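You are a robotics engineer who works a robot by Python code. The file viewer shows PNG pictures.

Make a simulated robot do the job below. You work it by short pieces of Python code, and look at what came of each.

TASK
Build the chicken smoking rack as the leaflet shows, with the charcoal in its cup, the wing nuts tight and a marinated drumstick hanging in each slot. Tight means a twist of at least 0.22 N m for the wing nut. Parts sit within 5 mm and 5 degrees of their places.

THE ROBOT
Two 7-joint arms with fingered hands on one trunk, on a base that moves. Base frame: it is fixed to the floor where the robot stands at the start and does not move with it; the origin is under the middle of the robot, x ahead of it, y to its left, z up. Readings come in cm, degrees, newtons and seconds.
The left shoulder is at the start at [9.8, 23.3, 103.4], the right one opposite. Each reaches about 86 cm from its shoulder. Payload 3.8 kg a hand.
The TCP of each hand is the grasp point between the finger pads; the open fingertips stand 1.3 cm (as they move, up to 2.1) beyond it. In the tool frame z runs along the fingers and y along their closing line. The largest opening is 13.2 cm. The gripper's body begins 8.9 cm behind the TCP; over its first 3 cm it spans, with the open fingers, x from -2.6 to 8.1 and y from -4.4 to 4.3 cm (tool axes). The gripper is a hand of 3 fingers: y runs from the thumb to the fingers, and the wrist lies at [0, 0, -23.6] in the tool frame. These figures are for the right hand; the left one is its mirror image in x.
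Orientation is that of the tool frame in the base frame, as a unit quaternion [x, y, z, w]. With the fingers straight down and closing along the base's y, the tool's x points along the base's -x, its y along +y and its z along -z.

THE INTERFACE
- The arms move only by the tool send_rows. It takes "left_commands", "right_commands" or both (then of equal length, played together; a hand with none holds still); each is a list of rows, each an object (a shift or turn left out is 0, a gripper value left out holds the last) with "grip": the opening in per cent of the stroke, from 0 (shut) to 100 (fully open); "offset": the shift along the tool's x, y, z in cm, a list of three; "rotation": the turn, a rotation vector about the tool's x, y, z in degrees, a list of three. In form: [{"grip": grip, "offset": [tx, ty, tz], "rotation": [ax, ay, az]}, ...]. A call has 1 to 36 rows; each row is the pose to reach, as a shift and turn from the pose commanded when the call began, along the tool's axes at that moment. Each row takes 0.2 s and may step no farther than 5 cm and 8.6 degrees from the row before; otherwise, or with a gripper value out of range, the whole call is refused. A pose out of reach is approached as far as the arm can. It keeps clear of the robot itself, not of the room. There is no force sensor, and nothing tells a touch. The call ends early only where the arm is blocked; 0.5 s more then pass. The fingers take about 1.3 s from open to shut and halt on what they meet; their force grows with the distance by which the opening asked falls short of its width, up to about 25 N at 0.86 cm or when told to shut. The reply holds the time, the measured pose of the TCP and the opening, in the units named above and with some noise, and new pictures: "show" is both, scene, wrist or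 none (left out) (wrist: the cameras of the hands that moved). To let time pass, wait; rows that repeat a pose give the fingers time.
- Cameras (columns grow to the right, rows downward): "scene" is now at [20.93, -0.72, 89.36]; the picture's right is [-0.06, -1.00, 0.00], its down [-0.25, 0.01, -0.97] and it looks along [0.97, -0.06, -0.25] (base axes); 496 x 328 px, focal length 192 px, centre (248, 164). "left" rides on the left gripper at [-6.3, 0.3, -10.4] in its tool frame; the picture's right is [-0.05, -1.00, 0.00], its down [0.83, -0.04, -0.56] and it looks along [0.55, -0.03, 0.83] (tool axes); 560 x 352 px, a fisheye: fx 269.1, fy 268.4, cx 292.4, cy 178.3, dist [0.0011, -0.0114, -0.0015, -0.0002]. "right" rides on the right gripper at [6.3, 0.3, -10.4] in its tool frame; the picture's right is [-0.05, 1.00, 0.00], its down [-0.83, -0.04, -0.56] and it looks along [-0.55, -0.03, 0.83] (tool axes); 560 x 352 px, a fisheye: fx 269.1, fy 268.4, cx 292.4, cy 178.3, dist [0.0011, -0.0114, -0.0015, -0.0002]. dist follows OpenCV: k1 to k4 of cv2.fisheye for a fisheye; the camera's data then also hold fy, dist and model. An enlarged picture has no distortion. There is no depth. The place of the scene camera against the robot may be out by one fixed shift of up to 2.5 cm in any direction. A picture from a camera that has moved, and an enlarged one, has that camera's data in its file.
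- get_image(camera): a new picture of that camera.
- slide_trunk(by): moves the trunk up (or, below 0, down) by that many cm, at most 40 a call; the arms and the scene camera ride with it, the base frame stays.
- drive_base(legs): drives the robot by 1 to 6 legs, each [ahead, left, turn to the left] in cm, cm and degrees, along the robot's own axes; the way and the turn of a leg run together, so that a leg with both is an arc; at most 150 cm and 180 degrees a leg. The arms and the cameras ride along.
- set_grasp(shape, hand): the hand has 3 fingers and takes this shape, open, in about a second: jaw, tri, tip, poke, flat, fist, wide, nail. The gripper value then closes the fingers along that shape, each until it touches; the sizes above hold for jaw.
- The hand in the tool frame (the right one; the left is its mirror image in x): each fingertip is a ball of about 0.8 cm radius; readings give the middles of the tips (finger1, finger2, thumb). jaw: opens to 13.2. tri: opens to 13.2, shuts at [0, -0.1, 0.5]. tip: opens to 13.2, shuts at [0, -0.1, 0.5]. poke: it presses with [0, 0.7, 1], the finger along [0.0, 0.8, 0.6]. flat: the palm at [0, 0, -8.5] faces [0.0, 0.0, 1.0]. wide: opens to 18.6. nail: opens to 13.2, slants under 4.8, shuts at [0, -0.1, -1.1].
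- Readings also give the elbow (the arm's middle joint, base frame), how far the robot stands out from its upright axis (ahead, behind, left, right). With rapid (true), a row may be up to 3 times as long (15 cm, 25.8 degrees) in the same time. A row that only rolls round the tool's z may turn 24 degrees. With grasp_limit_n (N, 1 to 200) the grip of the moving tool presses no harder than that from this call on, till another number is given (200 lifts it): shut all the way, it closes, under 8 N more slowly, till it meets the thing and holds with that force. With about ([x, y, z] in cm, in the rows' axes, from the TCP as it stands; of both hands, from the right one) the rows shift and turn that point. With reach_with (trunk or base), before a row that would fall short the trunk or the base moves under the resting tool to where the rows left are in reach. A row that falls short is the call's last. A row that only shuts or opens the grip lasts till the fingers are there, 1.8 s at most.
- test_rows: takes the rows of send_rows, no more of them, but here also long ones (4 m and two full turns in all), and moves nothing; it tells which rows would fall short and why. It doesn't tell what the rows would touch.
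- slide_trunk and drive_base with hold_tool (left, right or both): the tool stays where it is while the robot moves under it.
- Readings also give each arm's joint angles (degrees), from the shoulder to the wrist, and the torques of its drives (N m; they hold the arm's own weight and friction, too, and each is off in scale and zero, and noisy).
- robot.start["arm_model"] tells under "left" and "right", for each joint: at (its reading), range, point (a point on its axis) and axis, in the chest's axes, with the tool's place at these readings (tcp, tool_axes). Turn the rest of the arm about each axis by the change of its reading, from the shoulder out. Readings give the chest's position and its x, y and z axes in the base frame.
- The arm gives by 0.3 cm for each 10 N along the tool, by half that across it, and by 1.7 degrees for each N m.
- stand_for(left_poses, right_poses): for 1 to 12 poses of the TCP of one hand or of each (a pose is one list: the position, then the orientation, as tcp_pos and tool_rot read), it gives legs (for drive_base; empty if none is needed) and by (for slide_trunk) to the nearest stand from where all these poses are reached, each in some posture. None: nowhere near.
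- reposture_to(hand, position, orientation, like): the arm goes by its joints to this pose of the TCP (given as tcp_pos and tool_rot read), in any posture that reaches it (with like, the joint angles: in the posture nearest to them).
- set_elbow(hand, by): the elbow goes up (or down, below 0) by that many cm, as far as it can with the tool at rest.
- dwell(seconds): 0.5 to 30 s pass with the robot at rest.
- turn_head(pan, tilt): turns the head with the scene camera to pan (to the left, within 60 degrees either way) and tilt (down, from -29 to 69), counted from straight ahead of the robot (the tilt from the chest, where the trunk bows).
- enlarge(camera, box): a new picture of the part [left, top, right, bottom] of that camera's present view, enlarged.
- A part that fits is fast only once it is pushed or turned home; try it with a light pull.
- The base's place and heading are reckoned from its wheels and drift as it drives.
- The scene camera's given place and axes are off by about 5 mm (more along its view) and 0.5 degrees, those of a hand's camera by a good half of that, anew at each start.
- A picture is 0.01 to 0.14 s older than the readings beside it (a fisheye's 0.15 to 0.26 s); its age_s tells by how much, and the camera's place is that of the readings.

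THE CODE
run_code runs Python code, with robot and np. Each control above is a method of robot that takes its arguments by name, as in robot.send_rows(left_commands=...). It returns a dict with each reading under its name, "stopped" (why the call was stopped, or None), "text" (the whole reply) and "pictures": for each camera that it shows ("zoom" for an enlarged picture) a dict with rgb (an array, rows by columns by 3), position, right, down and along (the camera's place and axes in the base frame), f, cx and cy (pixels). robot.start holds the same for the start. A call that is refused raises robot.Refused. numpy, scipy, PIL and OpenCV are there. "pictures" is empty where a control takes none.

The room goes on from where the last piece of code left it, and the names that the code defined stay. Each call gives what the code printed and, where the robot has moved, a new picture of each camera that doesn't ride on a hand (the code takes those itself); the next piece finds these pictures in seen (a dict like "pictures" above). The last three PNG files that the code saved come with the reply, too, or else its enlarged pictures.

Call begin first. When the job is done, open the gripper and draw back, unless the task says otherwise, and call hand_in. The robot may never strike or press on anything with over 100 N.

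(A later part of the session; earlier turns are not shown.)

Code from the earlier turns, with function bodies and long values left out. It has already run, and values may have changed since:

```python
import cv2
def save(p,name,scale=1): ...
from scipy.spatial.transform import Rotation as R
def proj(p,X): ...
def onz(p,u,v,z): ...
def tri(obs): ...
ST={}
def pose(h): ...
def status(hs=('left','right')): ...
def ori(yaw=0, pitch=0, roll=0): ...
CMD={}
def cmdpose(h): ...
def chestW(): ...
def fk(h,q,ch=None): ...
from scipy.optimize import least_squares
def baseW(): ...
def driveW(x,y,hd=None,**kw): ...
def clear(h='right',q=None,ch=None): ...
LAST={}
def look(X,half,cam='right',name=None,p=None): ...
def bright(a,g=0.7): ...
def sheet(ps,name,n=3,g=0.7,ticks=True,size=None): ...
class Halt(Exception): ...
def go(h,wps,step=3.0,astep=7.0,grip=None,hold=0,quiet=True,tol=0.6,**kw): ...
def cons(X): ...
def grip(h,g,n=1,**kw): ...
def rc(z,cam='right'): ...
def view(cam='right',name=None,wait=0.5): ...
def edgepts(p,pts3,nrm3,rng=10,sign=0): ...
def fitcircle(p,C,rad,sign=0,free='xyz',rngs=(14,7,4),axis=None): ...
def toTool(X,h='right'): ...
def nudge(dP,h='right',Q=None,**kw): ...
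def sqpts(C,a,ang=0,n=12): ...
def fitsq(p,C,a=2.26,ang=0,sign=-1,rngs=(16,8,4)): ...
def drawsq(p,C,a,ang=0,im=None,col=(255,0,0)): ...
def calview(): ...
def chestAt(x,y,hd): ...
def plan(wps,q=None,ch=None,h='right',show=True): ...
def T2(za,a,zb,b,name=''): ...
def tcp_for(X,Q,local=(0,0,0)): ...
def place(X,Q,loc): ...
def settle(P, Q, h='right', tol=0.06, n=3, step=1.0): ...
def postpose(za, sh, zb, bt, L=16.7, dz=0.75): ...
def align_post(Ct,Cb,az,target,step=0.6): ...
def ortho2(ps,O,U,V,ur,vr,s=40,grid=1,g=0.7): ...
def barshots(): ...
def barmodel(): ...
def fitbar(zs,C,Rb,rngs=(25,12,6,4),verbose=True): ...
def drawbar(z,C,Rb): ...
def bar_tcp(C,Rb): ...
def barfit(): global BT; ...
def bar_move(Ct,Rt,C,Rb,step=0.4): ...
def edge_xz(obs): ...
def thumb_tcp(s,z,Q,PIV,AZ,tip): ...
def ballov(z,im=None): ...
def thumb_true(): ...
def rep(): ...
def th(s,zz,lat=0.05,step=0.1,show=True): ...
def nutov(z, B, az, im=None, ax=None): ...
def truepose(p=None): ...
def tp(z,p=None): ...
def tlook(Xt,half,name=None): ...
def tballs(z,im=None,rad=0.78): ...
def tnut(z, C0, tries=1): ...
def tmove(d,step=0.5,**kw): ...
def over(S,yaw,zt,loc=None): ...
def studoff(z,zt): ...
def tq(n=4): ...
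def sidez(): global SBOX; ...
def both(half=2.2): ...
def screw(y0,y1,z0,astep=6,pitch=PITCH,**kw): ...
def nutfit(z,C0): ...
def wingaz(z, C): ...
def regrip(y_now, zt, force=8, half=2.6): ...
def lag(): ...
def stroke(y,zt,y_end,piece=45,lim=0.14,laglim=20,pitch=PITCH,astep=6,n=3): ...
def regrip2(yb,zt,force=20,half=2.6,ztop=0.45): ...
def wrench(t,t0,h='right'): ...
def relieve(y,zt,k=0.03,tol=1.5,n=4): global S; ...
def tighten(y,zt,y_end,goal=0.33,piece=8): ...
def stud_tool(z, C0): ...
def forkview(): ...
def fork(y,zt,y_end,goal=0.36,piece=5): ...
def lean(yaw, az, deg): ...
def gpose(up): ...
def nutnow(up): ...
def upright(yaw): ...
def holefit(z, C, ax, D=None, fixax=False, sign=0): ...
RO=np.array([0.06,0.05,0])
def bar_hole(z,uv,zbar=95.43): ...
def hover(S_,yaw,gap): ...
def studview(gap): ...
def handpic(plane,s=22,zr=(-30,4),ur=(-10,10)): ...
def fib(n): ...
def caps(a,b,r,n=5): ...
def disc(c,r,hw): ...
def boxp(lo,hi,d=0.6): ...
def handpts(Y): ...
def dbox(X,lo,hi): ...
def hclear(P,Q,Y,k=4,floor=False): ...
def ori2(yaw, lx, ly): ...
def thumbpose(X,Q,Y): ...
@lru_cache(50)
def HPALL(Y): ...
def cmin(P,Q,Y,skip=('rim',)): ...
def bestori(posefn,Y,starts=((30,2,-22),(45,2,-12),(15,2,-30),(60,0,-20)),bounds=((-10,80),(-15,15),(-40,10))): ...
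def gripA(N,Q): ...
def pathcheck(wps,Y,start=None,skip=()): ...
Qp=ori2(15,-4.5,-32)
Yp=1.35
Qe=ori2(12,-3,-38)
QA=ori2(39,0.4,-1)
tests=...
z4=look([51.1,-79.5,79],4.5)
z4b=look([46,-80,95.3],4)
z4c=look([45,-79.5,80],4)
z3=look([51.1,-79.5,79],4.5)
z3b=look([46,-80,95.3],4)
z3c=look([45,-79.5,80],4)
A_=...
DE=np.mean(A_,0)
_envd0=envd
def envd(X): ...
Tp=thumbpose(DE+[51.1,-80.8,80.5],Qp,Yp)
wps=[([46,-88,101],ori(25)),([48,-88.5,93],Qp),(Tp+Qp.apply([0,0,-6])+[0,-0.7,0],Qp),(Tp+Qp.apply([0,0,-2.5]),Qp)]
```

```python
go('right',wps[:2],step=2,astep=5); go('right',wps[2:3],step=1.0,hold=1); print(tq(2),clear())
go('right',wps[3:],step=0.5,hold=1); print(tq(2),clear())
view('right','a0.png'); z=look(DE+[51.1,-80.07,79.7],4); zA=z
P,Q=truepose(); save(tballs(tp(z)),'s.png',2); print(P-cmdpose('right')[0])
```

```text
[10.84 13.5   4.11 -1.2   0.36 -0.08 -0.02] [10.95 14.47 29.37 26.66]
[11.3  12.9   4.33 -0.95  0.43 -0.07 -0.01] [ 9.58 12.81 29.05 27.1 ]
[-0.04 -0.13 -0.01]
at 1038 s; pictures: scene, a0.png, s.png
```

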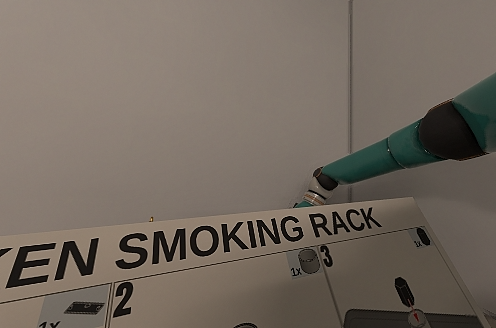

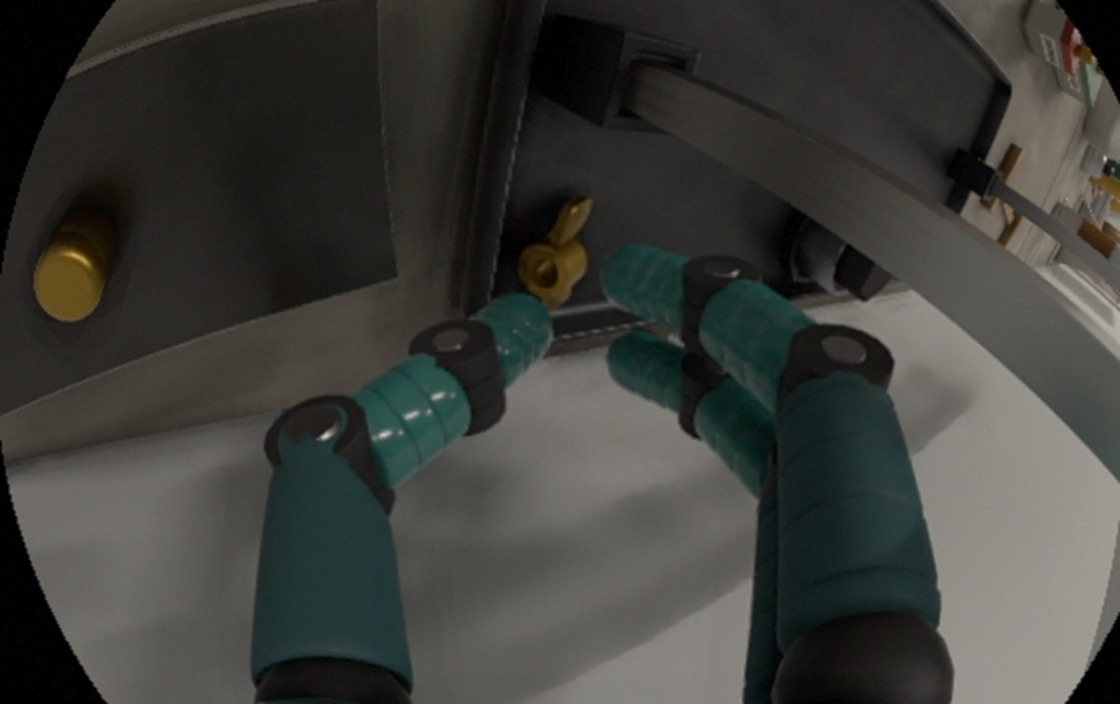

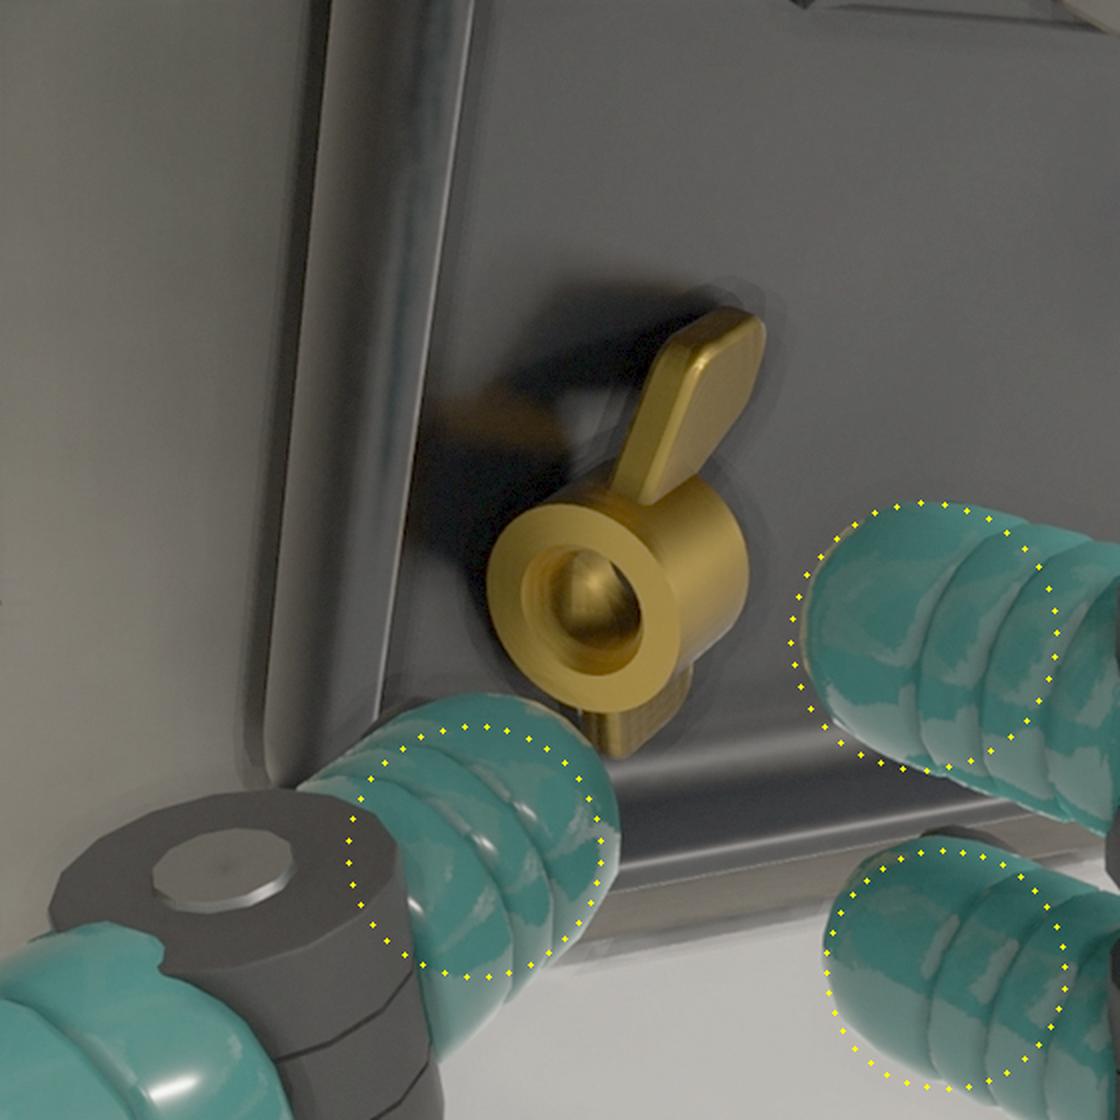

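```python
def cw(z):
    # picture placed by the commanded pose, so that measured points are in the terms that I command in
    t=tp(z); Pc,Qc=cmdpose('right'); Q=truepose()[1]; q=dict(t); q['position']=Pc+Q.apply(t['position']-RO)
    for k in('right','down','along'): q[k]=Q.apply(t[k])
    return q
def ringfit(z,C,ax,rads=(0.845,),rngs=(20,10,5,3)):
    C=np.array(C,float); ax=np.array(ax,float); ax/=np.linalg.norm(ax); t=np.linspace(0,2*np.pi,90,endpoint=False); U0=np.stack([np.cos(t),np.sin(t),0*t],1)
    R0=R.align_vectors([ax],[[0,0,1]])[0]; x=np.zeros(5)
    def g(x):
        Rr=R0*R.from_rotvec([x[3],x[4],0]); U=Rr.apply(U0); return np.vstack([C+x[:3]+r_*U for r_ in rads]),np.vstack([U]*len(rads)),Rr.apply([0,0,1])
    for rng in rngs:
        X,U,_=g(x); e,n=edgepts(z,X,U,rng); ok=~np.isnan(e[:,0])
        s=least_squares(lambda x_:np.r_[np.sum((proj(z,g(x_)[0][ok])-e[ok,:2])*n[ok],1),0.3*x_],x,loss='cauchy',f_scale=1.0); x=s.x
    X,U,a_=g(x); im=bright(z['rgb'],0.55).copy()
    for u,v in proj(z,X[::2]): cv2.circle(im,(int(u),int(v)),1,(255,0,0),-1)
    return C+x[:3],a_,float(np.median(np.abs(s.fun))),im
zc=cw(zA); C0=onz(zc,292,304,79.65); o=ringfit(zc,C0,[0,-0.81,0.59],rads=(0.845,0.53)); print(C0,o[:3])
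print('wing tip',onz(zc,381,165,78.6))
save(o[3],'s.png')
```

```text
[ 51.36 -79.61  79.65] (array([ 51.19, -79.81,  79.93]), array([ 0.03, -0.84,  0.54]), 0.23863737652512337)
wing tip [ 49.57 -77.79  78.6 ]
at 1038 s; pictures: s.png
```

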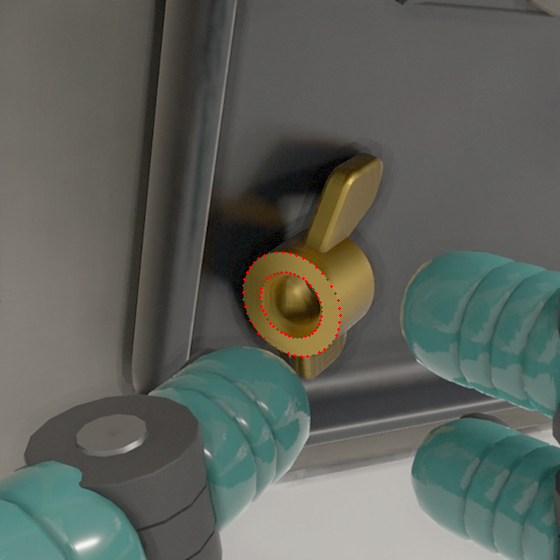

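```python
Yp=1.4
def tgo(X,Q,step=0.25,minclear=0.3,**kw):
    P=thumbpose(X,Q,Yp); c=[c for c in hclear(P,Q,Yp,8) if not(c[1]=='thumb' and c[2]=='rim')][:2]
    if c[0][0]<minclear: raise Halt(f'too tight {c}')
    go('right',[(P,Q)],step=step,astep=2,hold=1,**kw); return c
def nutlying(Cg,axg=(0,-0.82,0.57),half=3.6):
    view(); z=look(np.array(Cg)+[0,0.6,-0.3],half); zc=cw(z); return zc
zs=[]
tgo([51.15,-81.2,81.2],Qp,step=0.4); t0=tq(3); print(t0)
for X in ([51.2,-80.7,80.55],[51.2,-80.2,80.37],[51.1,-79.4,80.37]):
    c=tgo(X,Qp); t=tq(2); print(X,c,wrench(t,t0)); zs.append(nutlying([X[0],X[1]+0.7,79.8]))
    if np.linalg.norm(wrench(t,t0)[:3])>4: break
sheet(zs,'s.png',g=0.55)
```

```text
[11.54 13.2   4.1  -1.    0.38 -0.07 -0.01]
[51.2, -80.7, 80.55] [(1.17, 'plate', 'wall'), (1.26, 'thumb', 'tin')] [-0.08  0.01 -0.16 -0.02]
[51.2, -80.2, 80.37] [(1.17, 'plate', 'wall'), (1.28, 'thumb', 'tin')] [-0.15  0.17 -0.05 -0.01]
[51.1, -79.4, 80.37] [(1.27, 'palm', 'bar'), (1.27, 'plate', 'wall')] [ 0.03  0.25 -0.57 -0.07]
at 1048 s; pictures: scene, s.png
```

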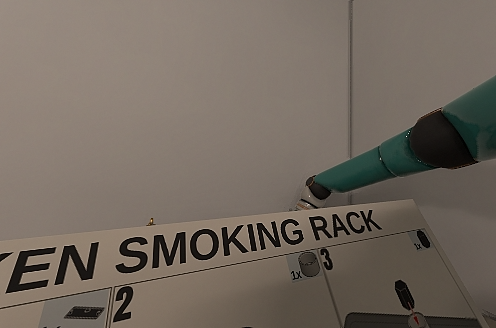

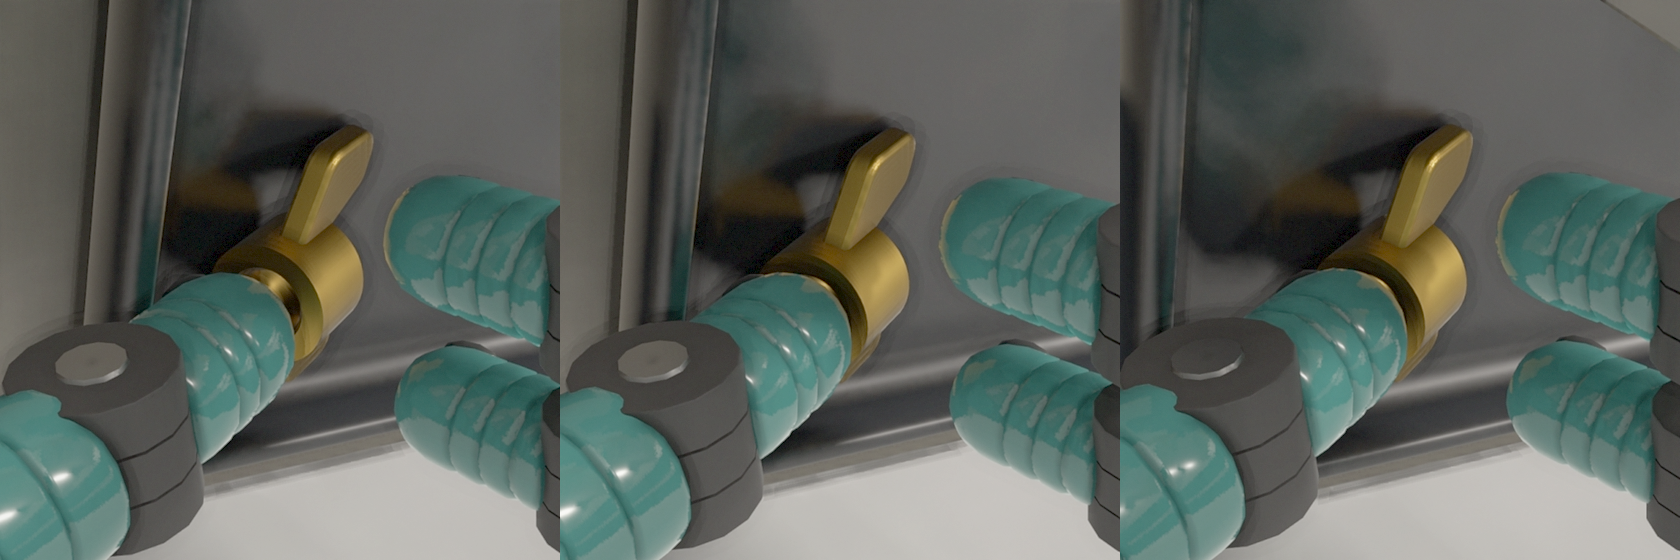

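```python
zs=[]
for X,o_ in (([50.95,-78.5,80.37],(14,-4,-34)),([50.8,-77.6,80.37],(13,-3,-36)),([50.65,-76.75,80.37],(12,-2.5,-38))):
    c=tgo(X,ori2(*o_)); t=tq(2); print(X,c,wrench(t,t0),clear().round(1)); zs.append(nutlying([X[0],X[1]+0.6,79.8]))
    if np.linalg.norm(wrench(t,t0)[:3])>4: break
sheet(zs,'s.png',g=0.55)
```

```text
[50.95, -78.5, 80.37] [(1.17, 'palm', 'bar'), (1.3, 'plate', 'wall')] [ 0.11  0.71 -0.62 -0.01] [ 8.  10.9 28.6 27.4]
[50.8, -77.6, 80.37] [(1.06, 'palm', 'bar'), (1.23, 'plate', 'wall')] [-0.12  0.56 -0.18 -0.04] [ 7.3 10.1 29.  27.5]
[50.65, -76.75, 80.37] [(0.93, 'palm', 'bar'), (1.26, 'plate', 'wall')] [-0.11  0.58  0.    0.01] [ 7.1  9.9 28.8 27.2]
at 1056 s; pictures: scene, s.png
```

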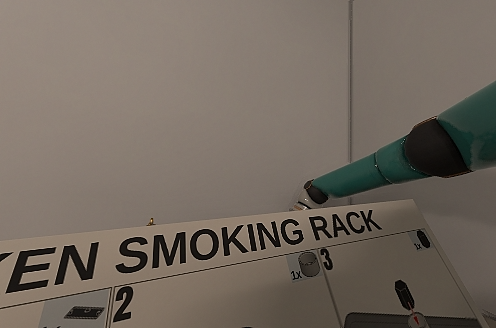

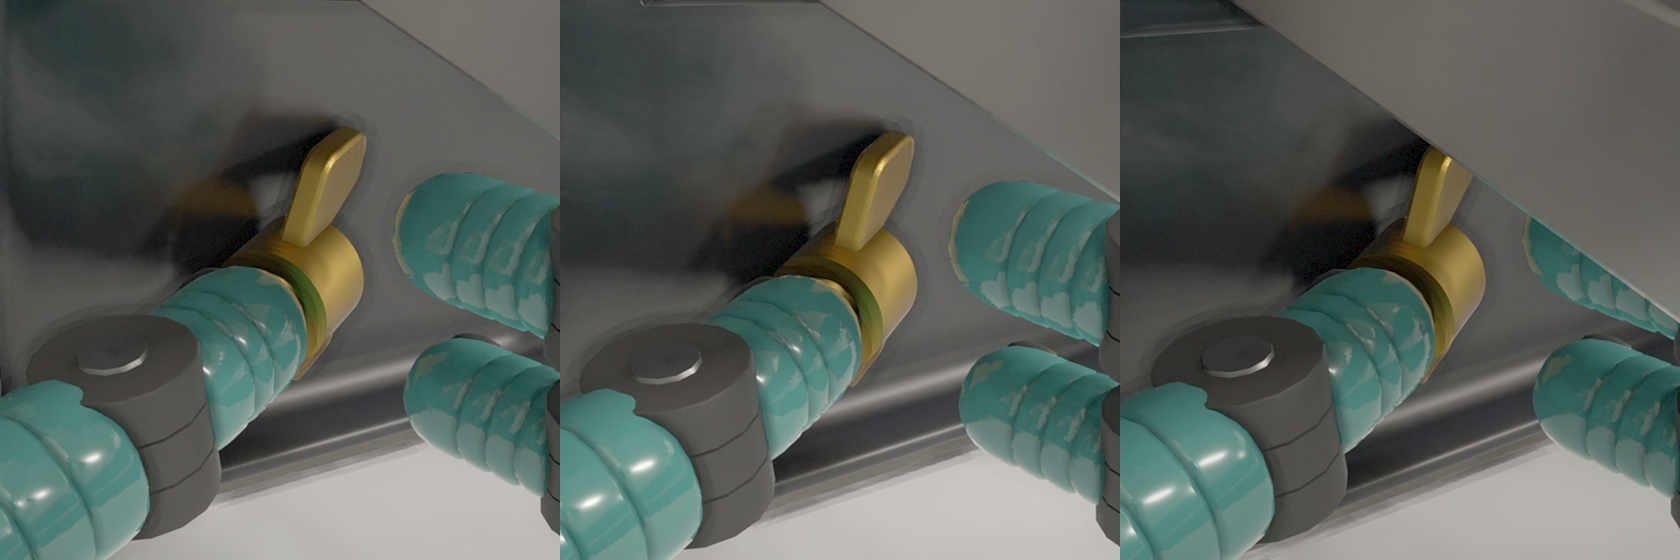

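```python
tgo([50.7,-77.4,80.8],ori2(13,-2.5,-37))
c=tgo([50.8,-78.6,81.7],ori2(18,-2,-33),step=0.4); print(c)
zc=nutlying([50.7,-76.15,79.8]); zD=zc
o=ringfit(zc,[50.7,-76.1,79.85],[0.1,-0.83,0.55],rads=(0.845,0.53),rngs=(25,15,8,4,3)); print(o[:3])
save(o[3],'s.png',2)
```

```text
[(0.46, 'palm', 'bar'), (1.18, 'plate', 'wall')]
(array([ 50.72, -76.09,  79.88]), array([ 0.04, -0.84,  0.54]), 0.23989821759591143)
at 1059 s; pictures: scene, s.png
```

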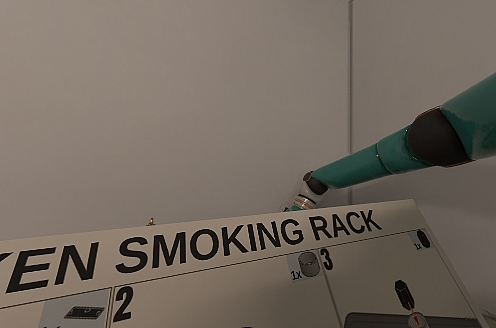

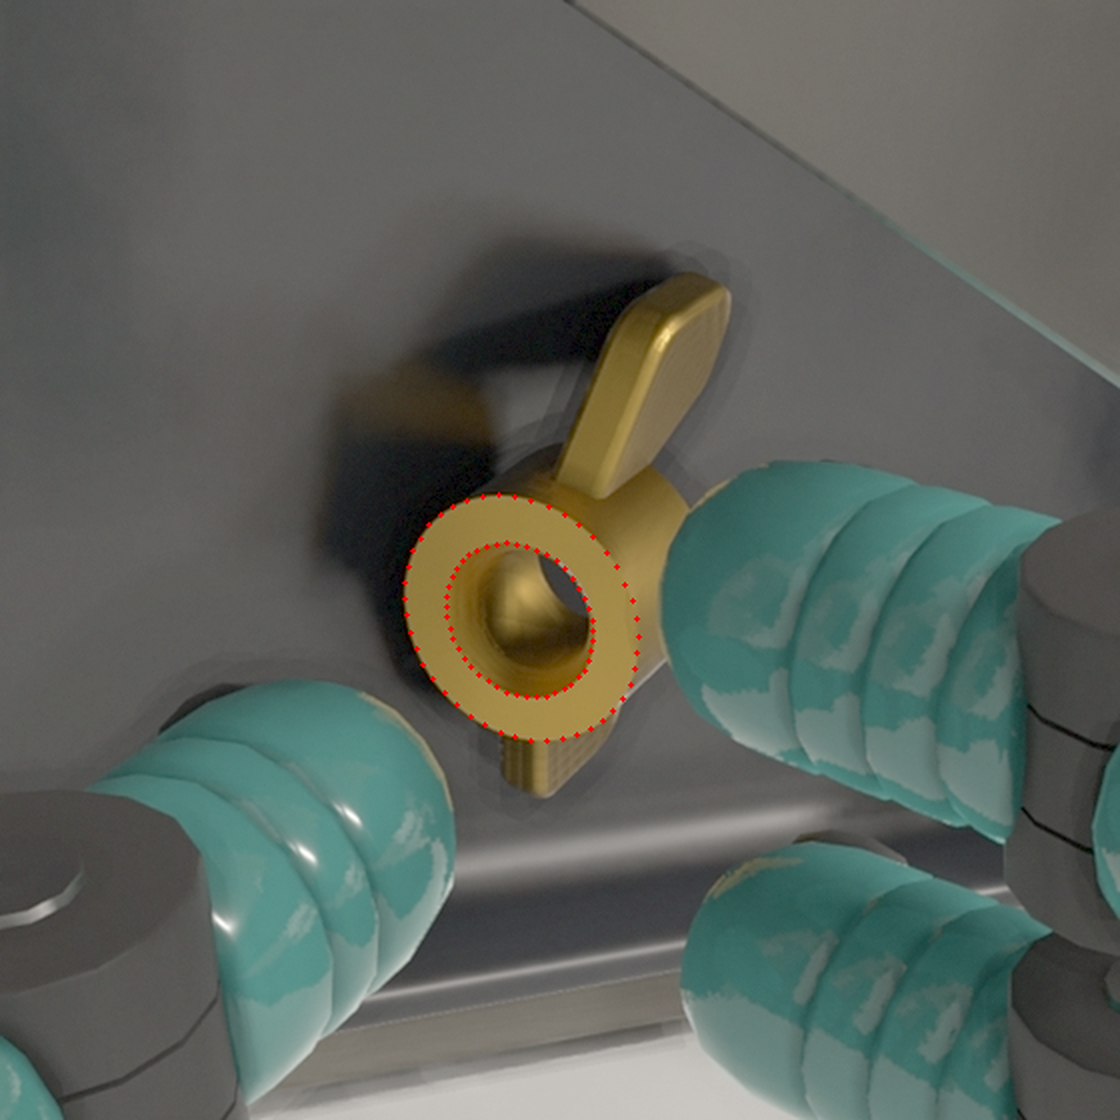

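```python
def bestlx(X,yaw,ly):
    r_=[(cmin(thumbpose(X,ori2(yaw,lx,ly),Yp),ori2(yaw,lx,ly),Yp),lx) for lx in np.arange(-4,5,0.5)]; c,lx=max(r_); return ori2(yaw,lx,ly),c,lx
XR=50.75
for X in ([XR,-77.2,82.0],[XR,-75.9,81.95],[XR,-75.9,81.45],[XR,-76.96,81.1],[XR,-78.2,80.7]):
    print(X,[(yaw,ly,round(bestlx(X,yaw,ly)[1],2),bestlx(X,yaw,ly)[2]) for yaw,ly in((14,-37),(14,-40),(22,-38),(22,-41))])
```

```text
[50.75, -77.2, 82.0] [(14, -37, 0.54, np.float64(0.5)), (14, -40, 0.75, np.float64(0.0)), (22, -38, 0.61, np.float64(1.5)), (22, -41, 0.77, np.float64(0.5))]
[50.75, -75.9, 81.95] [(14, -37, 0.35, np.float64(1.5)), (14, -40, 0.45, np.float64(1.0)), (22, -38, 0.27, np.float64(2.5)), (22, -41, 0.41, np.float64(2.0))]
[50.75, -75.9, 81.45] [(14, -37, 0.51, np.float64(1.0)), (14, -40, 0.67, np.float64(0.0)), (22, -38, 0.54, np.float64(1.5)), (22, -41, 0.68, np.float64(1.0))]
[50.75, -76.96, 81.1] [(14, -37, 0.75, np.float64(0.0)), (14, -40, 0.93, np.float64(-1.0)), (22, -38, 0.77, np.float64(0.5)), (22, -41, 1.08, np.float64(-0.5))]
[50.75, -78.2, 80.7] [(14, -37, 1.21, np.float64(-2.5)), (14, -40, 1.17, np.float64(-2.5)), (22, -38, 0.99, np.float64(-0.5)), (22, -41, 0.91, np.float64(0.0))]
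at 1059 s; pictures: none, as the robot has not moved
```

```python
Qr=bestlx([XR,-75.9,81.8],16,-42); print(Qr[1:]); Qr=Qr[0]
zs=[]
print(tgo([XR,-78.2,81.9],Qr,step=0.4)); print(tgo([XR,-75.95,81.9],Qr,step=0.4),clear().round(1)); t0=tq(3)
zs.append(nutlying([50.7,-76.4,80.2],half=3.2))
for zz in (81.65,81.45):
    c=tgo([XR,-75.95,zz],Qr,step=0.1); t=tq(2); print(zz,c,wrench(t,t0)); zs.append(nutlying([50.7,-76.4,80.2],half=3.2))
sheet(zs,'s.png',g=0.55)
```

```text
(0.5595254480831287, np.float64(1.0))
[(0.56, 'plate', 'wall'), (1.44, 'palm', 'wall')]
[(0.56, 'plate', 'wall'), (0.61, 'palm', 'bar')] [ 5.4  8.  29.9 27.4]
81.65 [(0.56, 'plate', 'wall'), (0.73, 'palm', 'bar')] [-0.09  0.22 -0.06 -0.02]
81.45 [(0.56, 'plate', 'wall'), (0.86, 'palm', 'bar')] [-0.06  0.07 -0.97  0.  ]
at 1069 s; pictures: scene, s.png
```

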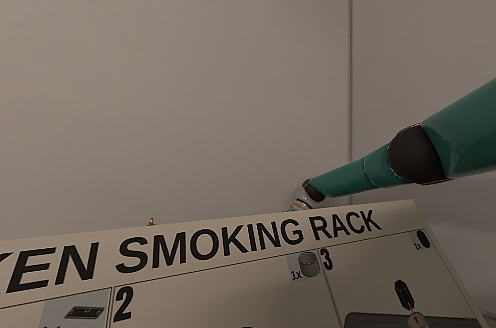

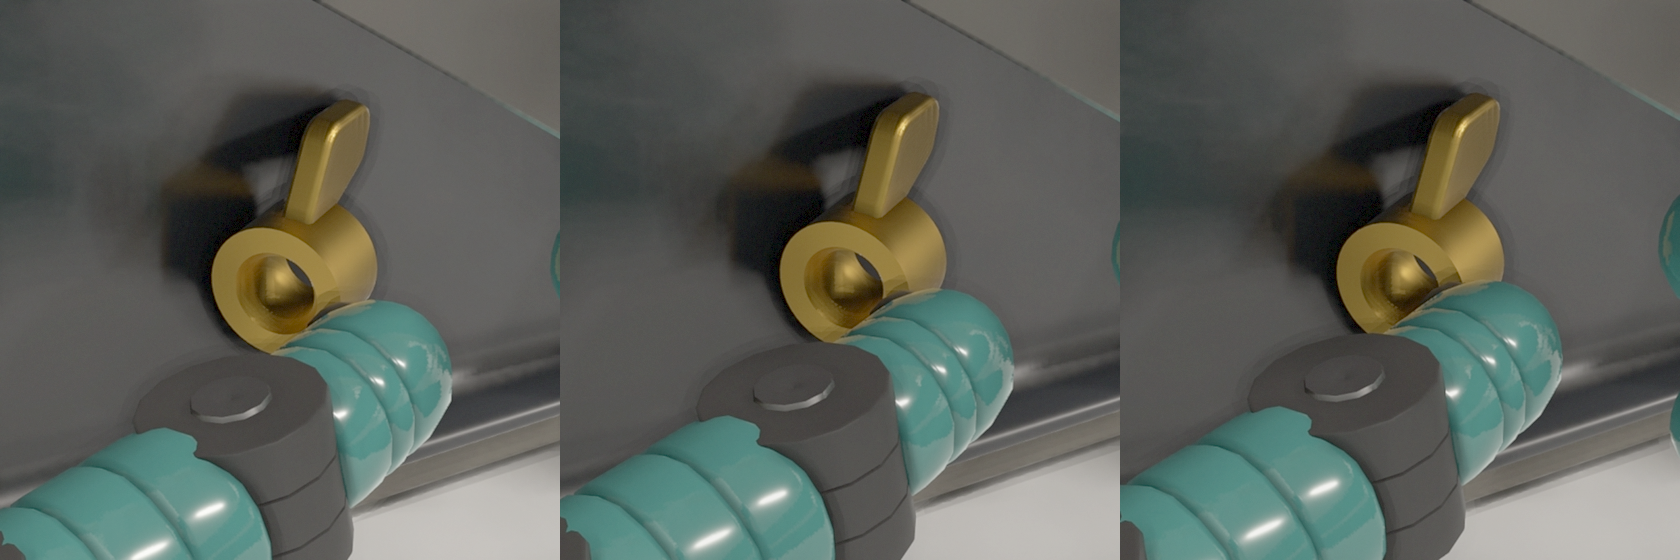

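```python
zs=[]
for yy,zz in ((-76.25,81.33),(-76.62,81.22),(-77.0,81.05)):
    c=tgo([XR,yy,zz],Qr,step=0.1); t=tq(2); f=wrench(t,t0); print(yy,zz,c,f); zs.append(nutlying([50.7,-76.8,80.0],half=3.2))
    if np.linalg.norm(f[:3])>7: break
sheet(zs,'s.png',g=0.55)
```

```text
-76.25 81.33 [(0.56, 'plate', 'wall'), (1.04, 'palm', 'bar')] [-0.31  0.51 -2.93 -0.05]
-76.62 81.22 [(0.56, 'plate', 'wall'), (1.27, 'palm', 'bar')] [-0.03 -0.29  0.35 -0.01]
-77.0 81.05 [(0.56, 'plate', 'wall'), (1.44, 'palm', 'wall')] [-0.21  0.29 -0.12  0.01]
at 1077 s; pictures: scene, s.png
```

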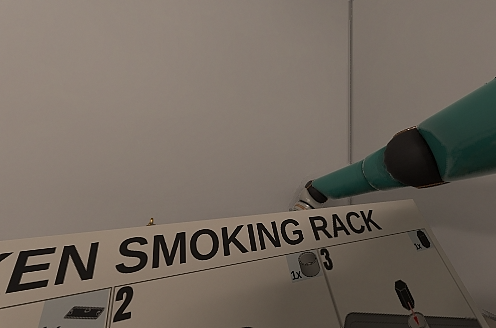

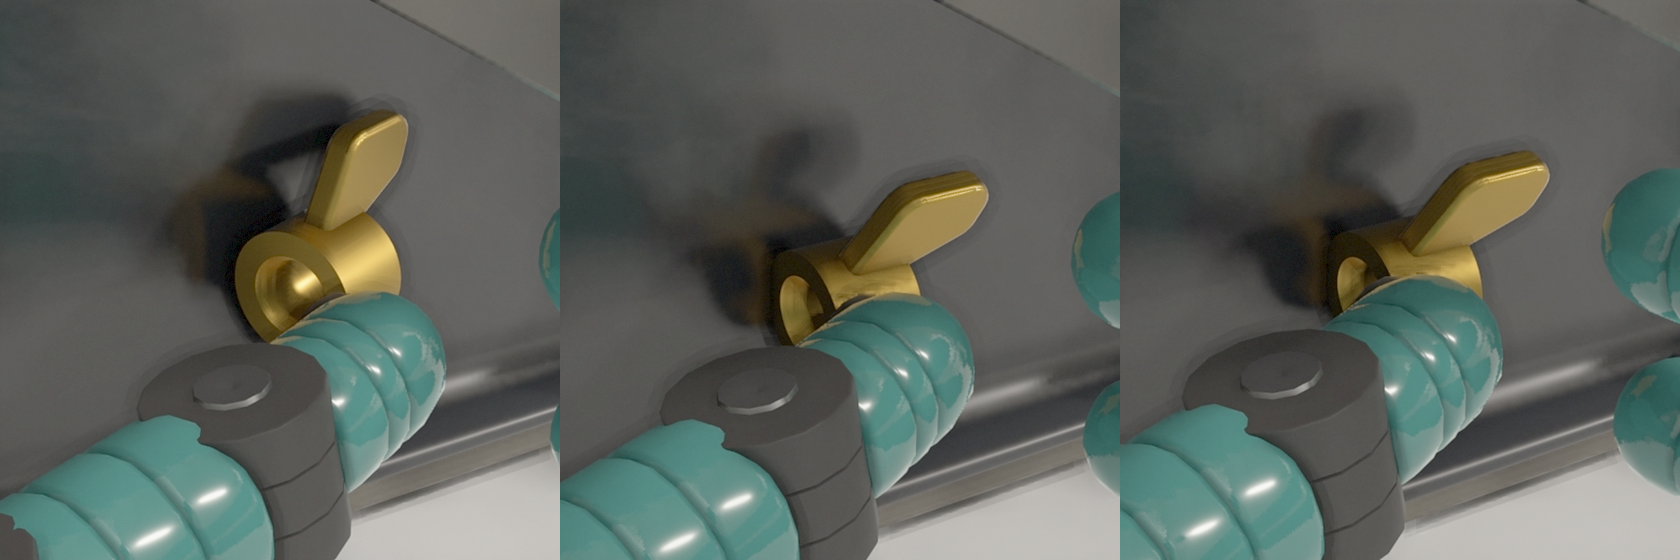

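```python
tgo([XR,-77.0,81.5],Qr); print(tgo([50.8,-79.0,81.5],ori2(16,-1,-39),step=0.4))
zc=nutlying([50.7,-76.8,79.8],half=3.2); zD=zc
o=ringfit(zc,[50.7,-76.7,79.3],[0.1,-1,0.0],rads=(0.845,0.53),rngs=(30,20,10,5,3)); print(o[:3])
save(o[3],'s.png',2)
```

```text
[(0.93, 'plate', 'wall'), (1.31, 'fingers', 'post')]
(array([ 52.26, -74.84,  77.29]), array([-0.14, -0.99, -0.08]), 1.3432016287692135)
at 1080 s; pictures: scene, s.png
```

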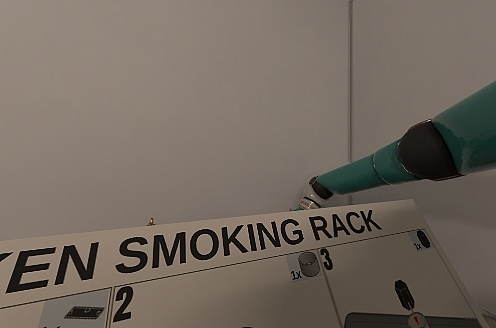

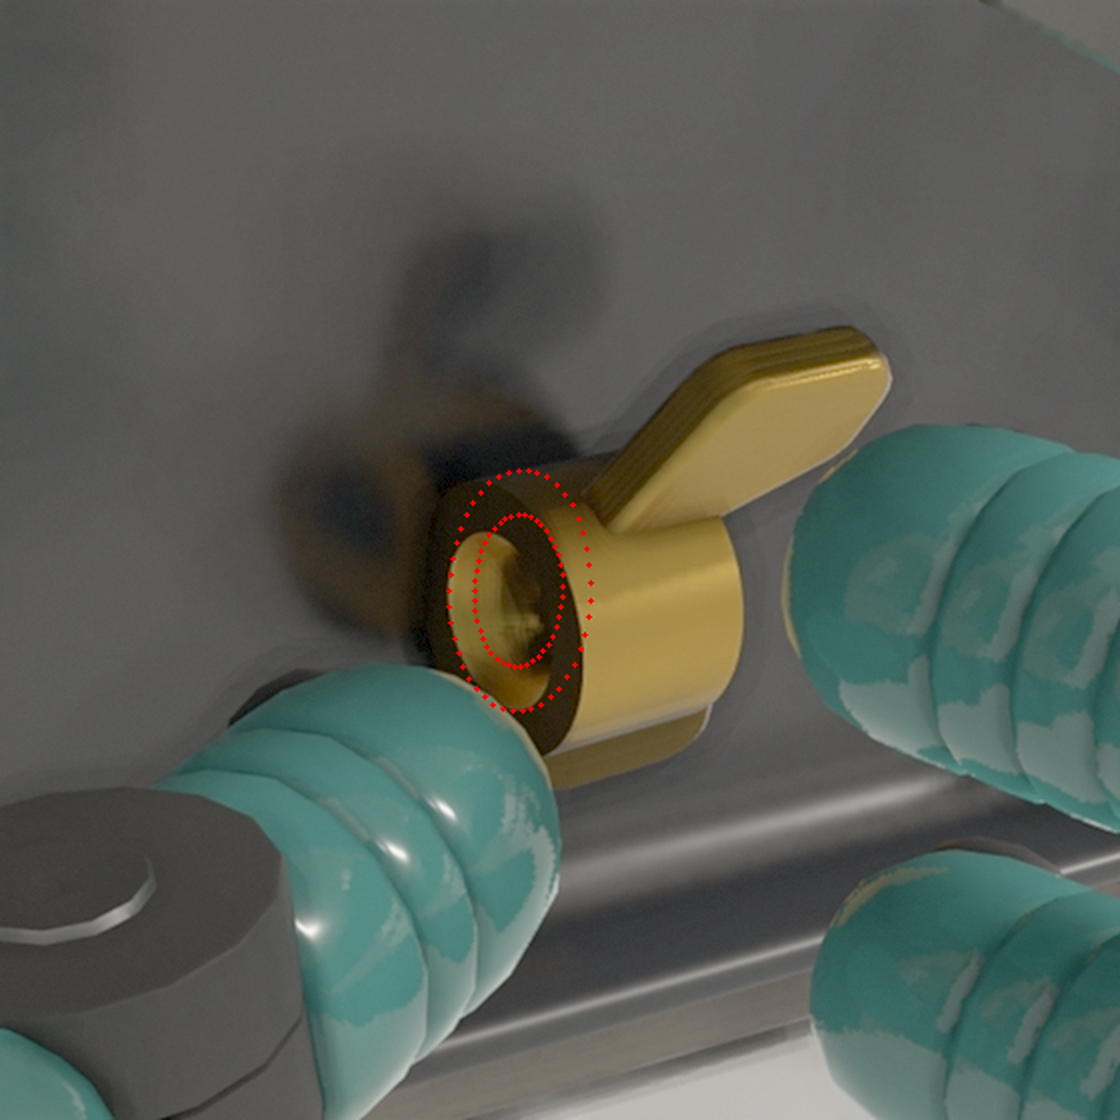

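```python
C0=onz(zc,251,310,79.25); print(C0)
o=ringfit(zc,C0,[0.12,-1,0.0],rads=(0.845,0.53),rngs=(8,5,3,3)); print(o[:3])
im=o[3]; t=np.linspace(0,2*np.pi,40,endpoint=False); U=R.align_vectors([o[1]],[[0,0,1]])[0].apply(np.stack([np.cos(t),np.sin(t),0*t],1))
for u,v in proj(zc,o[0]-1.2*o[1]+0.845*U): cv2.circle(im,(int(u),int(v)),1,(0,255,0),-1)
save(im,'s.png',2)
```

```text
[ 51.15 -76.62  79.25]
(array([ 51.1 , -76.72,  79.35]), array([ 0.09, -1.  , -0.01]), 0.561620892919781)
at 1080 s; pictures: s.png
```

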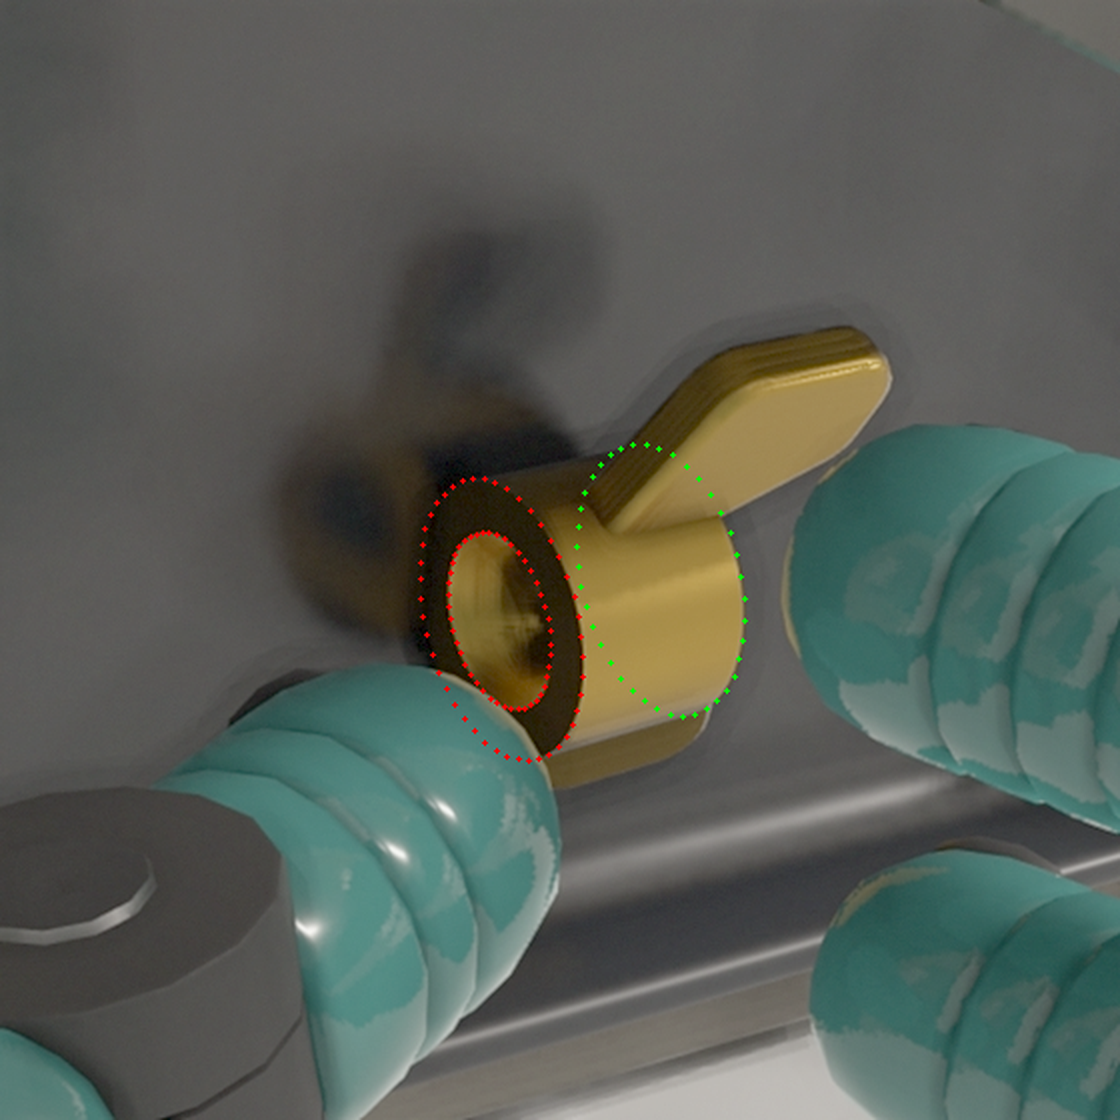

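```python
XR=51.1; Qr,c,lx=bestlx([XR,-76.95,81.2],14,-39); print(c,lx)
zs=[]
tgo([XR,-76.98,81.4],Qr,step=0.4); t0=tq(3)
for zz in (81.1,80.95,80.85,80.77):
    tgo([XR,-76.98,zz],Qr,step=0.08); f=wrench(tq(3),t0); print(zz,f)
    if f[2]<-1.8: break
ZC=zz; zs.append(nutlying([51.1,-77.0,79.9],half=3.2))
for yy,dz in ((-77.4,-0.02),(-77.82,-0.14)):
    c=tgo([XR+0.09*(-76.98-yy),yy,ZC+dz],Qr,step=0.1); f=wrench(tq(2),t0); print(yy,ZC+dz,c,f); zs.append(nutlying([51.1,-77.0,79.9],half=3.2))
    if np.linalg.norm(f[:3])>7: break
sheet(zs,'s.png',g=0.55)
```

```text
0.8404119850831729 -2.5
81.1 [ 0.09  0.03 -0.03  0.  ]
80.95 [ 0.5   0.47 -2.47  0.01]
-77.4 80.93 [(0.82, 'plate', 'wall'), (1.17, 'palm', 'bar')] [ 0.09  1.03 -2.82 -0.04]
-77.82 80.81 [(0.78, 'plate', 'wall'), (1.49, 'palm', 'bar')] [-0.12 -0.1   0.08  0.01]
at 1095 s; pictures: scene, s.png
```

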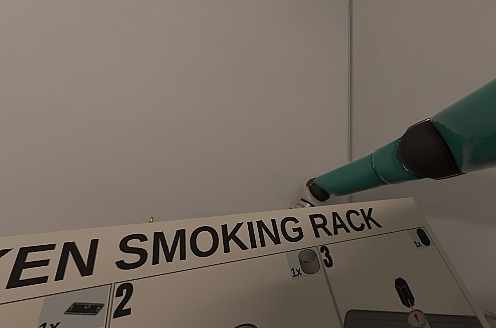

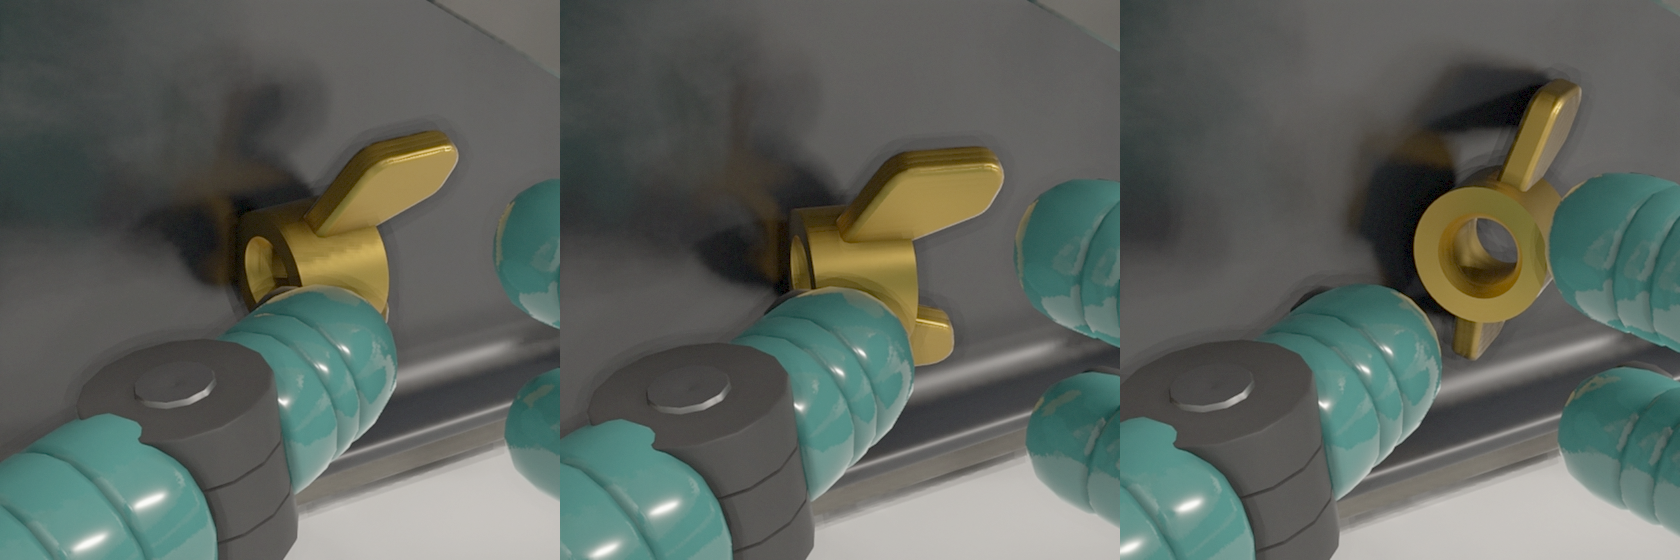

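```python
zc=zs[-1]; C0=onz(zc,357,255,79.88); o=ringfit(zc,C0,[0.0,-0.84,0.54],rads=(0.845,0.53),rngs=(10,6,3,3)); print(C0,o[:3])
save(o[3],'s.png')
for X in ([o[0][0],o[0][1]+0.45,81.85],[o[0][0],o[0][1]+0.45,81.35]):
    print(X,[(yaw,ly,round(bestlx(X,yaw,ly)[1],2),bestlx(X,yaw,ly)[2]) for yaw,ly in((14,-39),(14,-42),(14,-45),(22,-42))])
```

```text
[ 50.74 -75.68  79.88] (array([ 50.77, -75.63,  79.88]), array([-0.1 , -0.84,  0.54]), 0.25187302621961727)
[np.float64(50.7660161099679), np.float64(-75.18277797865169), 81.85] [(14, -39, 0.47, np.float64(1.0)), (14, -42, 0.56, np.float64(0.5)), (14, -45, 0.72, np.float64(0.0)), (22, -42, 0.49, np.float64(1.5))]
[np.float64(50.7660161099679), np.float64(-75.18277797865169), 81.35] [(14, -39, 0.53, np.float64(0.5)), (14, -42, 0.73, np.float64(0.0)), (14, -45, 1.0, np.float64(-1.5)), (22, -42, 0.72, np.float64(1.0))]
at 1095 s; pictures: s.png
```

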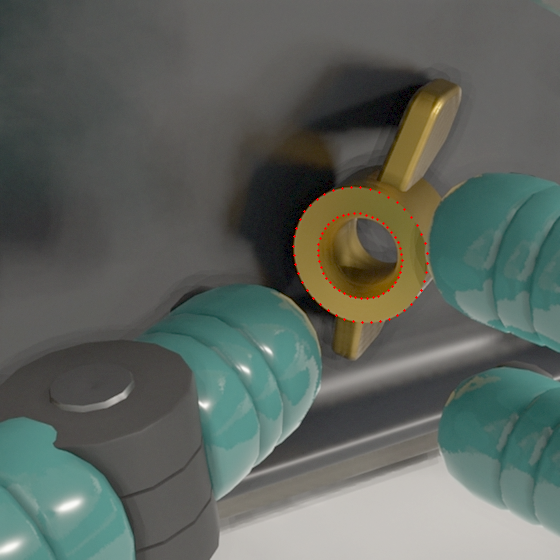

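```python
XR=50.82; Qr,c,lx=bestlx([XR,-75.45,81.8],14,-42); print(c,lx)
zs=[]
tgo([XR,-77.6,81.85],Qr,step=0.4); print(tgo([XR,-75.45,81.85],Qr,step=0.4),clear().round(1)); t0=tq(3)
for yy,zz in ((-75.45,81.45),(-75.75,81.33),(-76.1,81.22),(-76.35,81.2)):
    c=tgo([XR+0.1*(yy+75.45),yy,zz],Qr,step=0.1); f=wrench(tq(2),t0); print(yy,zz,c,f)
    if np.linalg.norm(f[:3])>7: break
zs.append(nutlying([50.8,-76.3,79.9],half=3.2))
tgo([50.7,-76.4,81.55],Qr); print(tgo([50.7,-78.4,81.55],ori2(16,-1,-39),step=0.4))
zc=nutlying([50.8,-76.3,79.9],half=3.2); zs.append(zc)
sheet(zs,'s.png',n=2,g=0.55)
```

```text
0.5912493692497991 0.0
[(0.55, 'palm', 'bar'), (0.68, 'plate', 'wall')] [ 5.7  8.4 29.7 27.2]
-75.45 81.45 [(0.68, 'plate', 'wall'), (0.84, 'palm', 'bar')] [-0.22 -0.41  0.45 -0.04]
-75.75 81.33 [(0.71, 'plate', 'wall'), (0.92, 'palm', 'bar')] [ 0.09  0.02 -1.92  0.03]
-76.1 81.22 [(0.74, 'plate', 'wall'), (1.0, 'palm', 'bar')] [-0.29  0.59 -1.23 -0.  ]
-76.35 81.2 [(0.77, 'plate', 'wall'), (1.08, 'palm', 'bar')] [-0.28  0.13 -0.08 -0.04]
[(1.03, 'plate', 'wall'), (1.24, 'palm', 'bar')]
at 1111 s; pictures: scene, s.png
```

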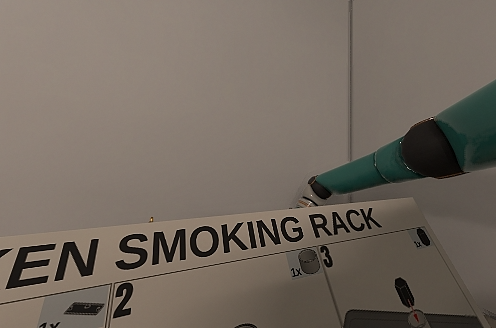

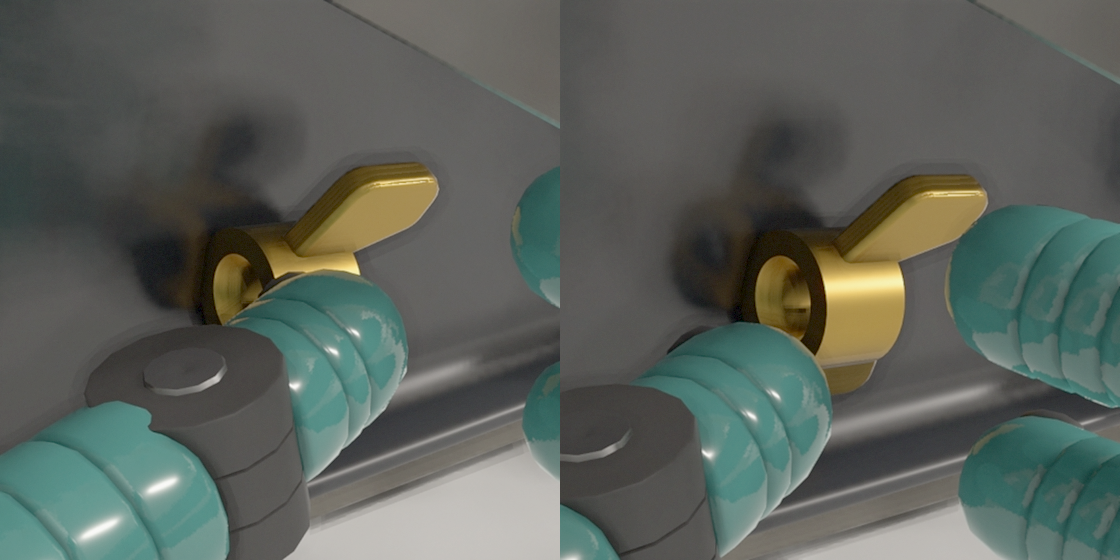

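```python
C0=onz(zc,223,298,79.35); o=ringfit(zc,C0,[-0.1,-1,0.0],rads=(0.845,0.53),rngs=(8,5,3,3)); print(C0,o[:3])
save(o[3],'s.png')
for X in ([o[0][0],o[0][1]+0.1,81.3],[o[0][0],o[0][1]+0.1,80.9],[o[0][0]-0.1,o[0][1]-1,80.6]):
    print(np.round(X,2),[(yaw,ly,round(bestlx(X,yaw,ly)[1],2),float(bestlx(X,yaw,ly)[2])) for yaw,ly in((14,-36),(14,-33),(22,-33),(22,-30),(28,-28),(28,-25))])
```

```text
[ 50.92 -76.42  79.35] (array([ 51.31, -75.97,  78.8 ]), array([-0.08, -1.  ,  0.04]), 0.7502576802004394)
[ 51.31 -75.87  81.3 ] [(14, -36, 0.47, -1.5), (14, -33, 0.4, -1.5), (22, -33, 0.36, 0.0), (22, -30, 0.3, 0.0), (28, -28, 0.28, 1.5), (28, -25, 0.27, 1.5)]
[ 51.31 -75.87  80.9 ] [(14, -36, 0.59, -2.5), (14, -33, 0.5, -2.0), (22, -33, 0.48, -0.5), (22, -30, 0.42, 0.0), (28, -28, 0.35, 1.0), (28, -25, 0.27, 1.5)]
[ 51.21 -76.97  80.6 ] [(14, -36, 0.81, -3.0), (14, -33, 0.64, -2.0), (22, -33, 0.62, -0.5), (22, -30, 0.52, 0.0), (28, -28, 0.46, 1.0), (28, -25, 0.37, 1.5)]
at 1111 s; pictures: s.png
```

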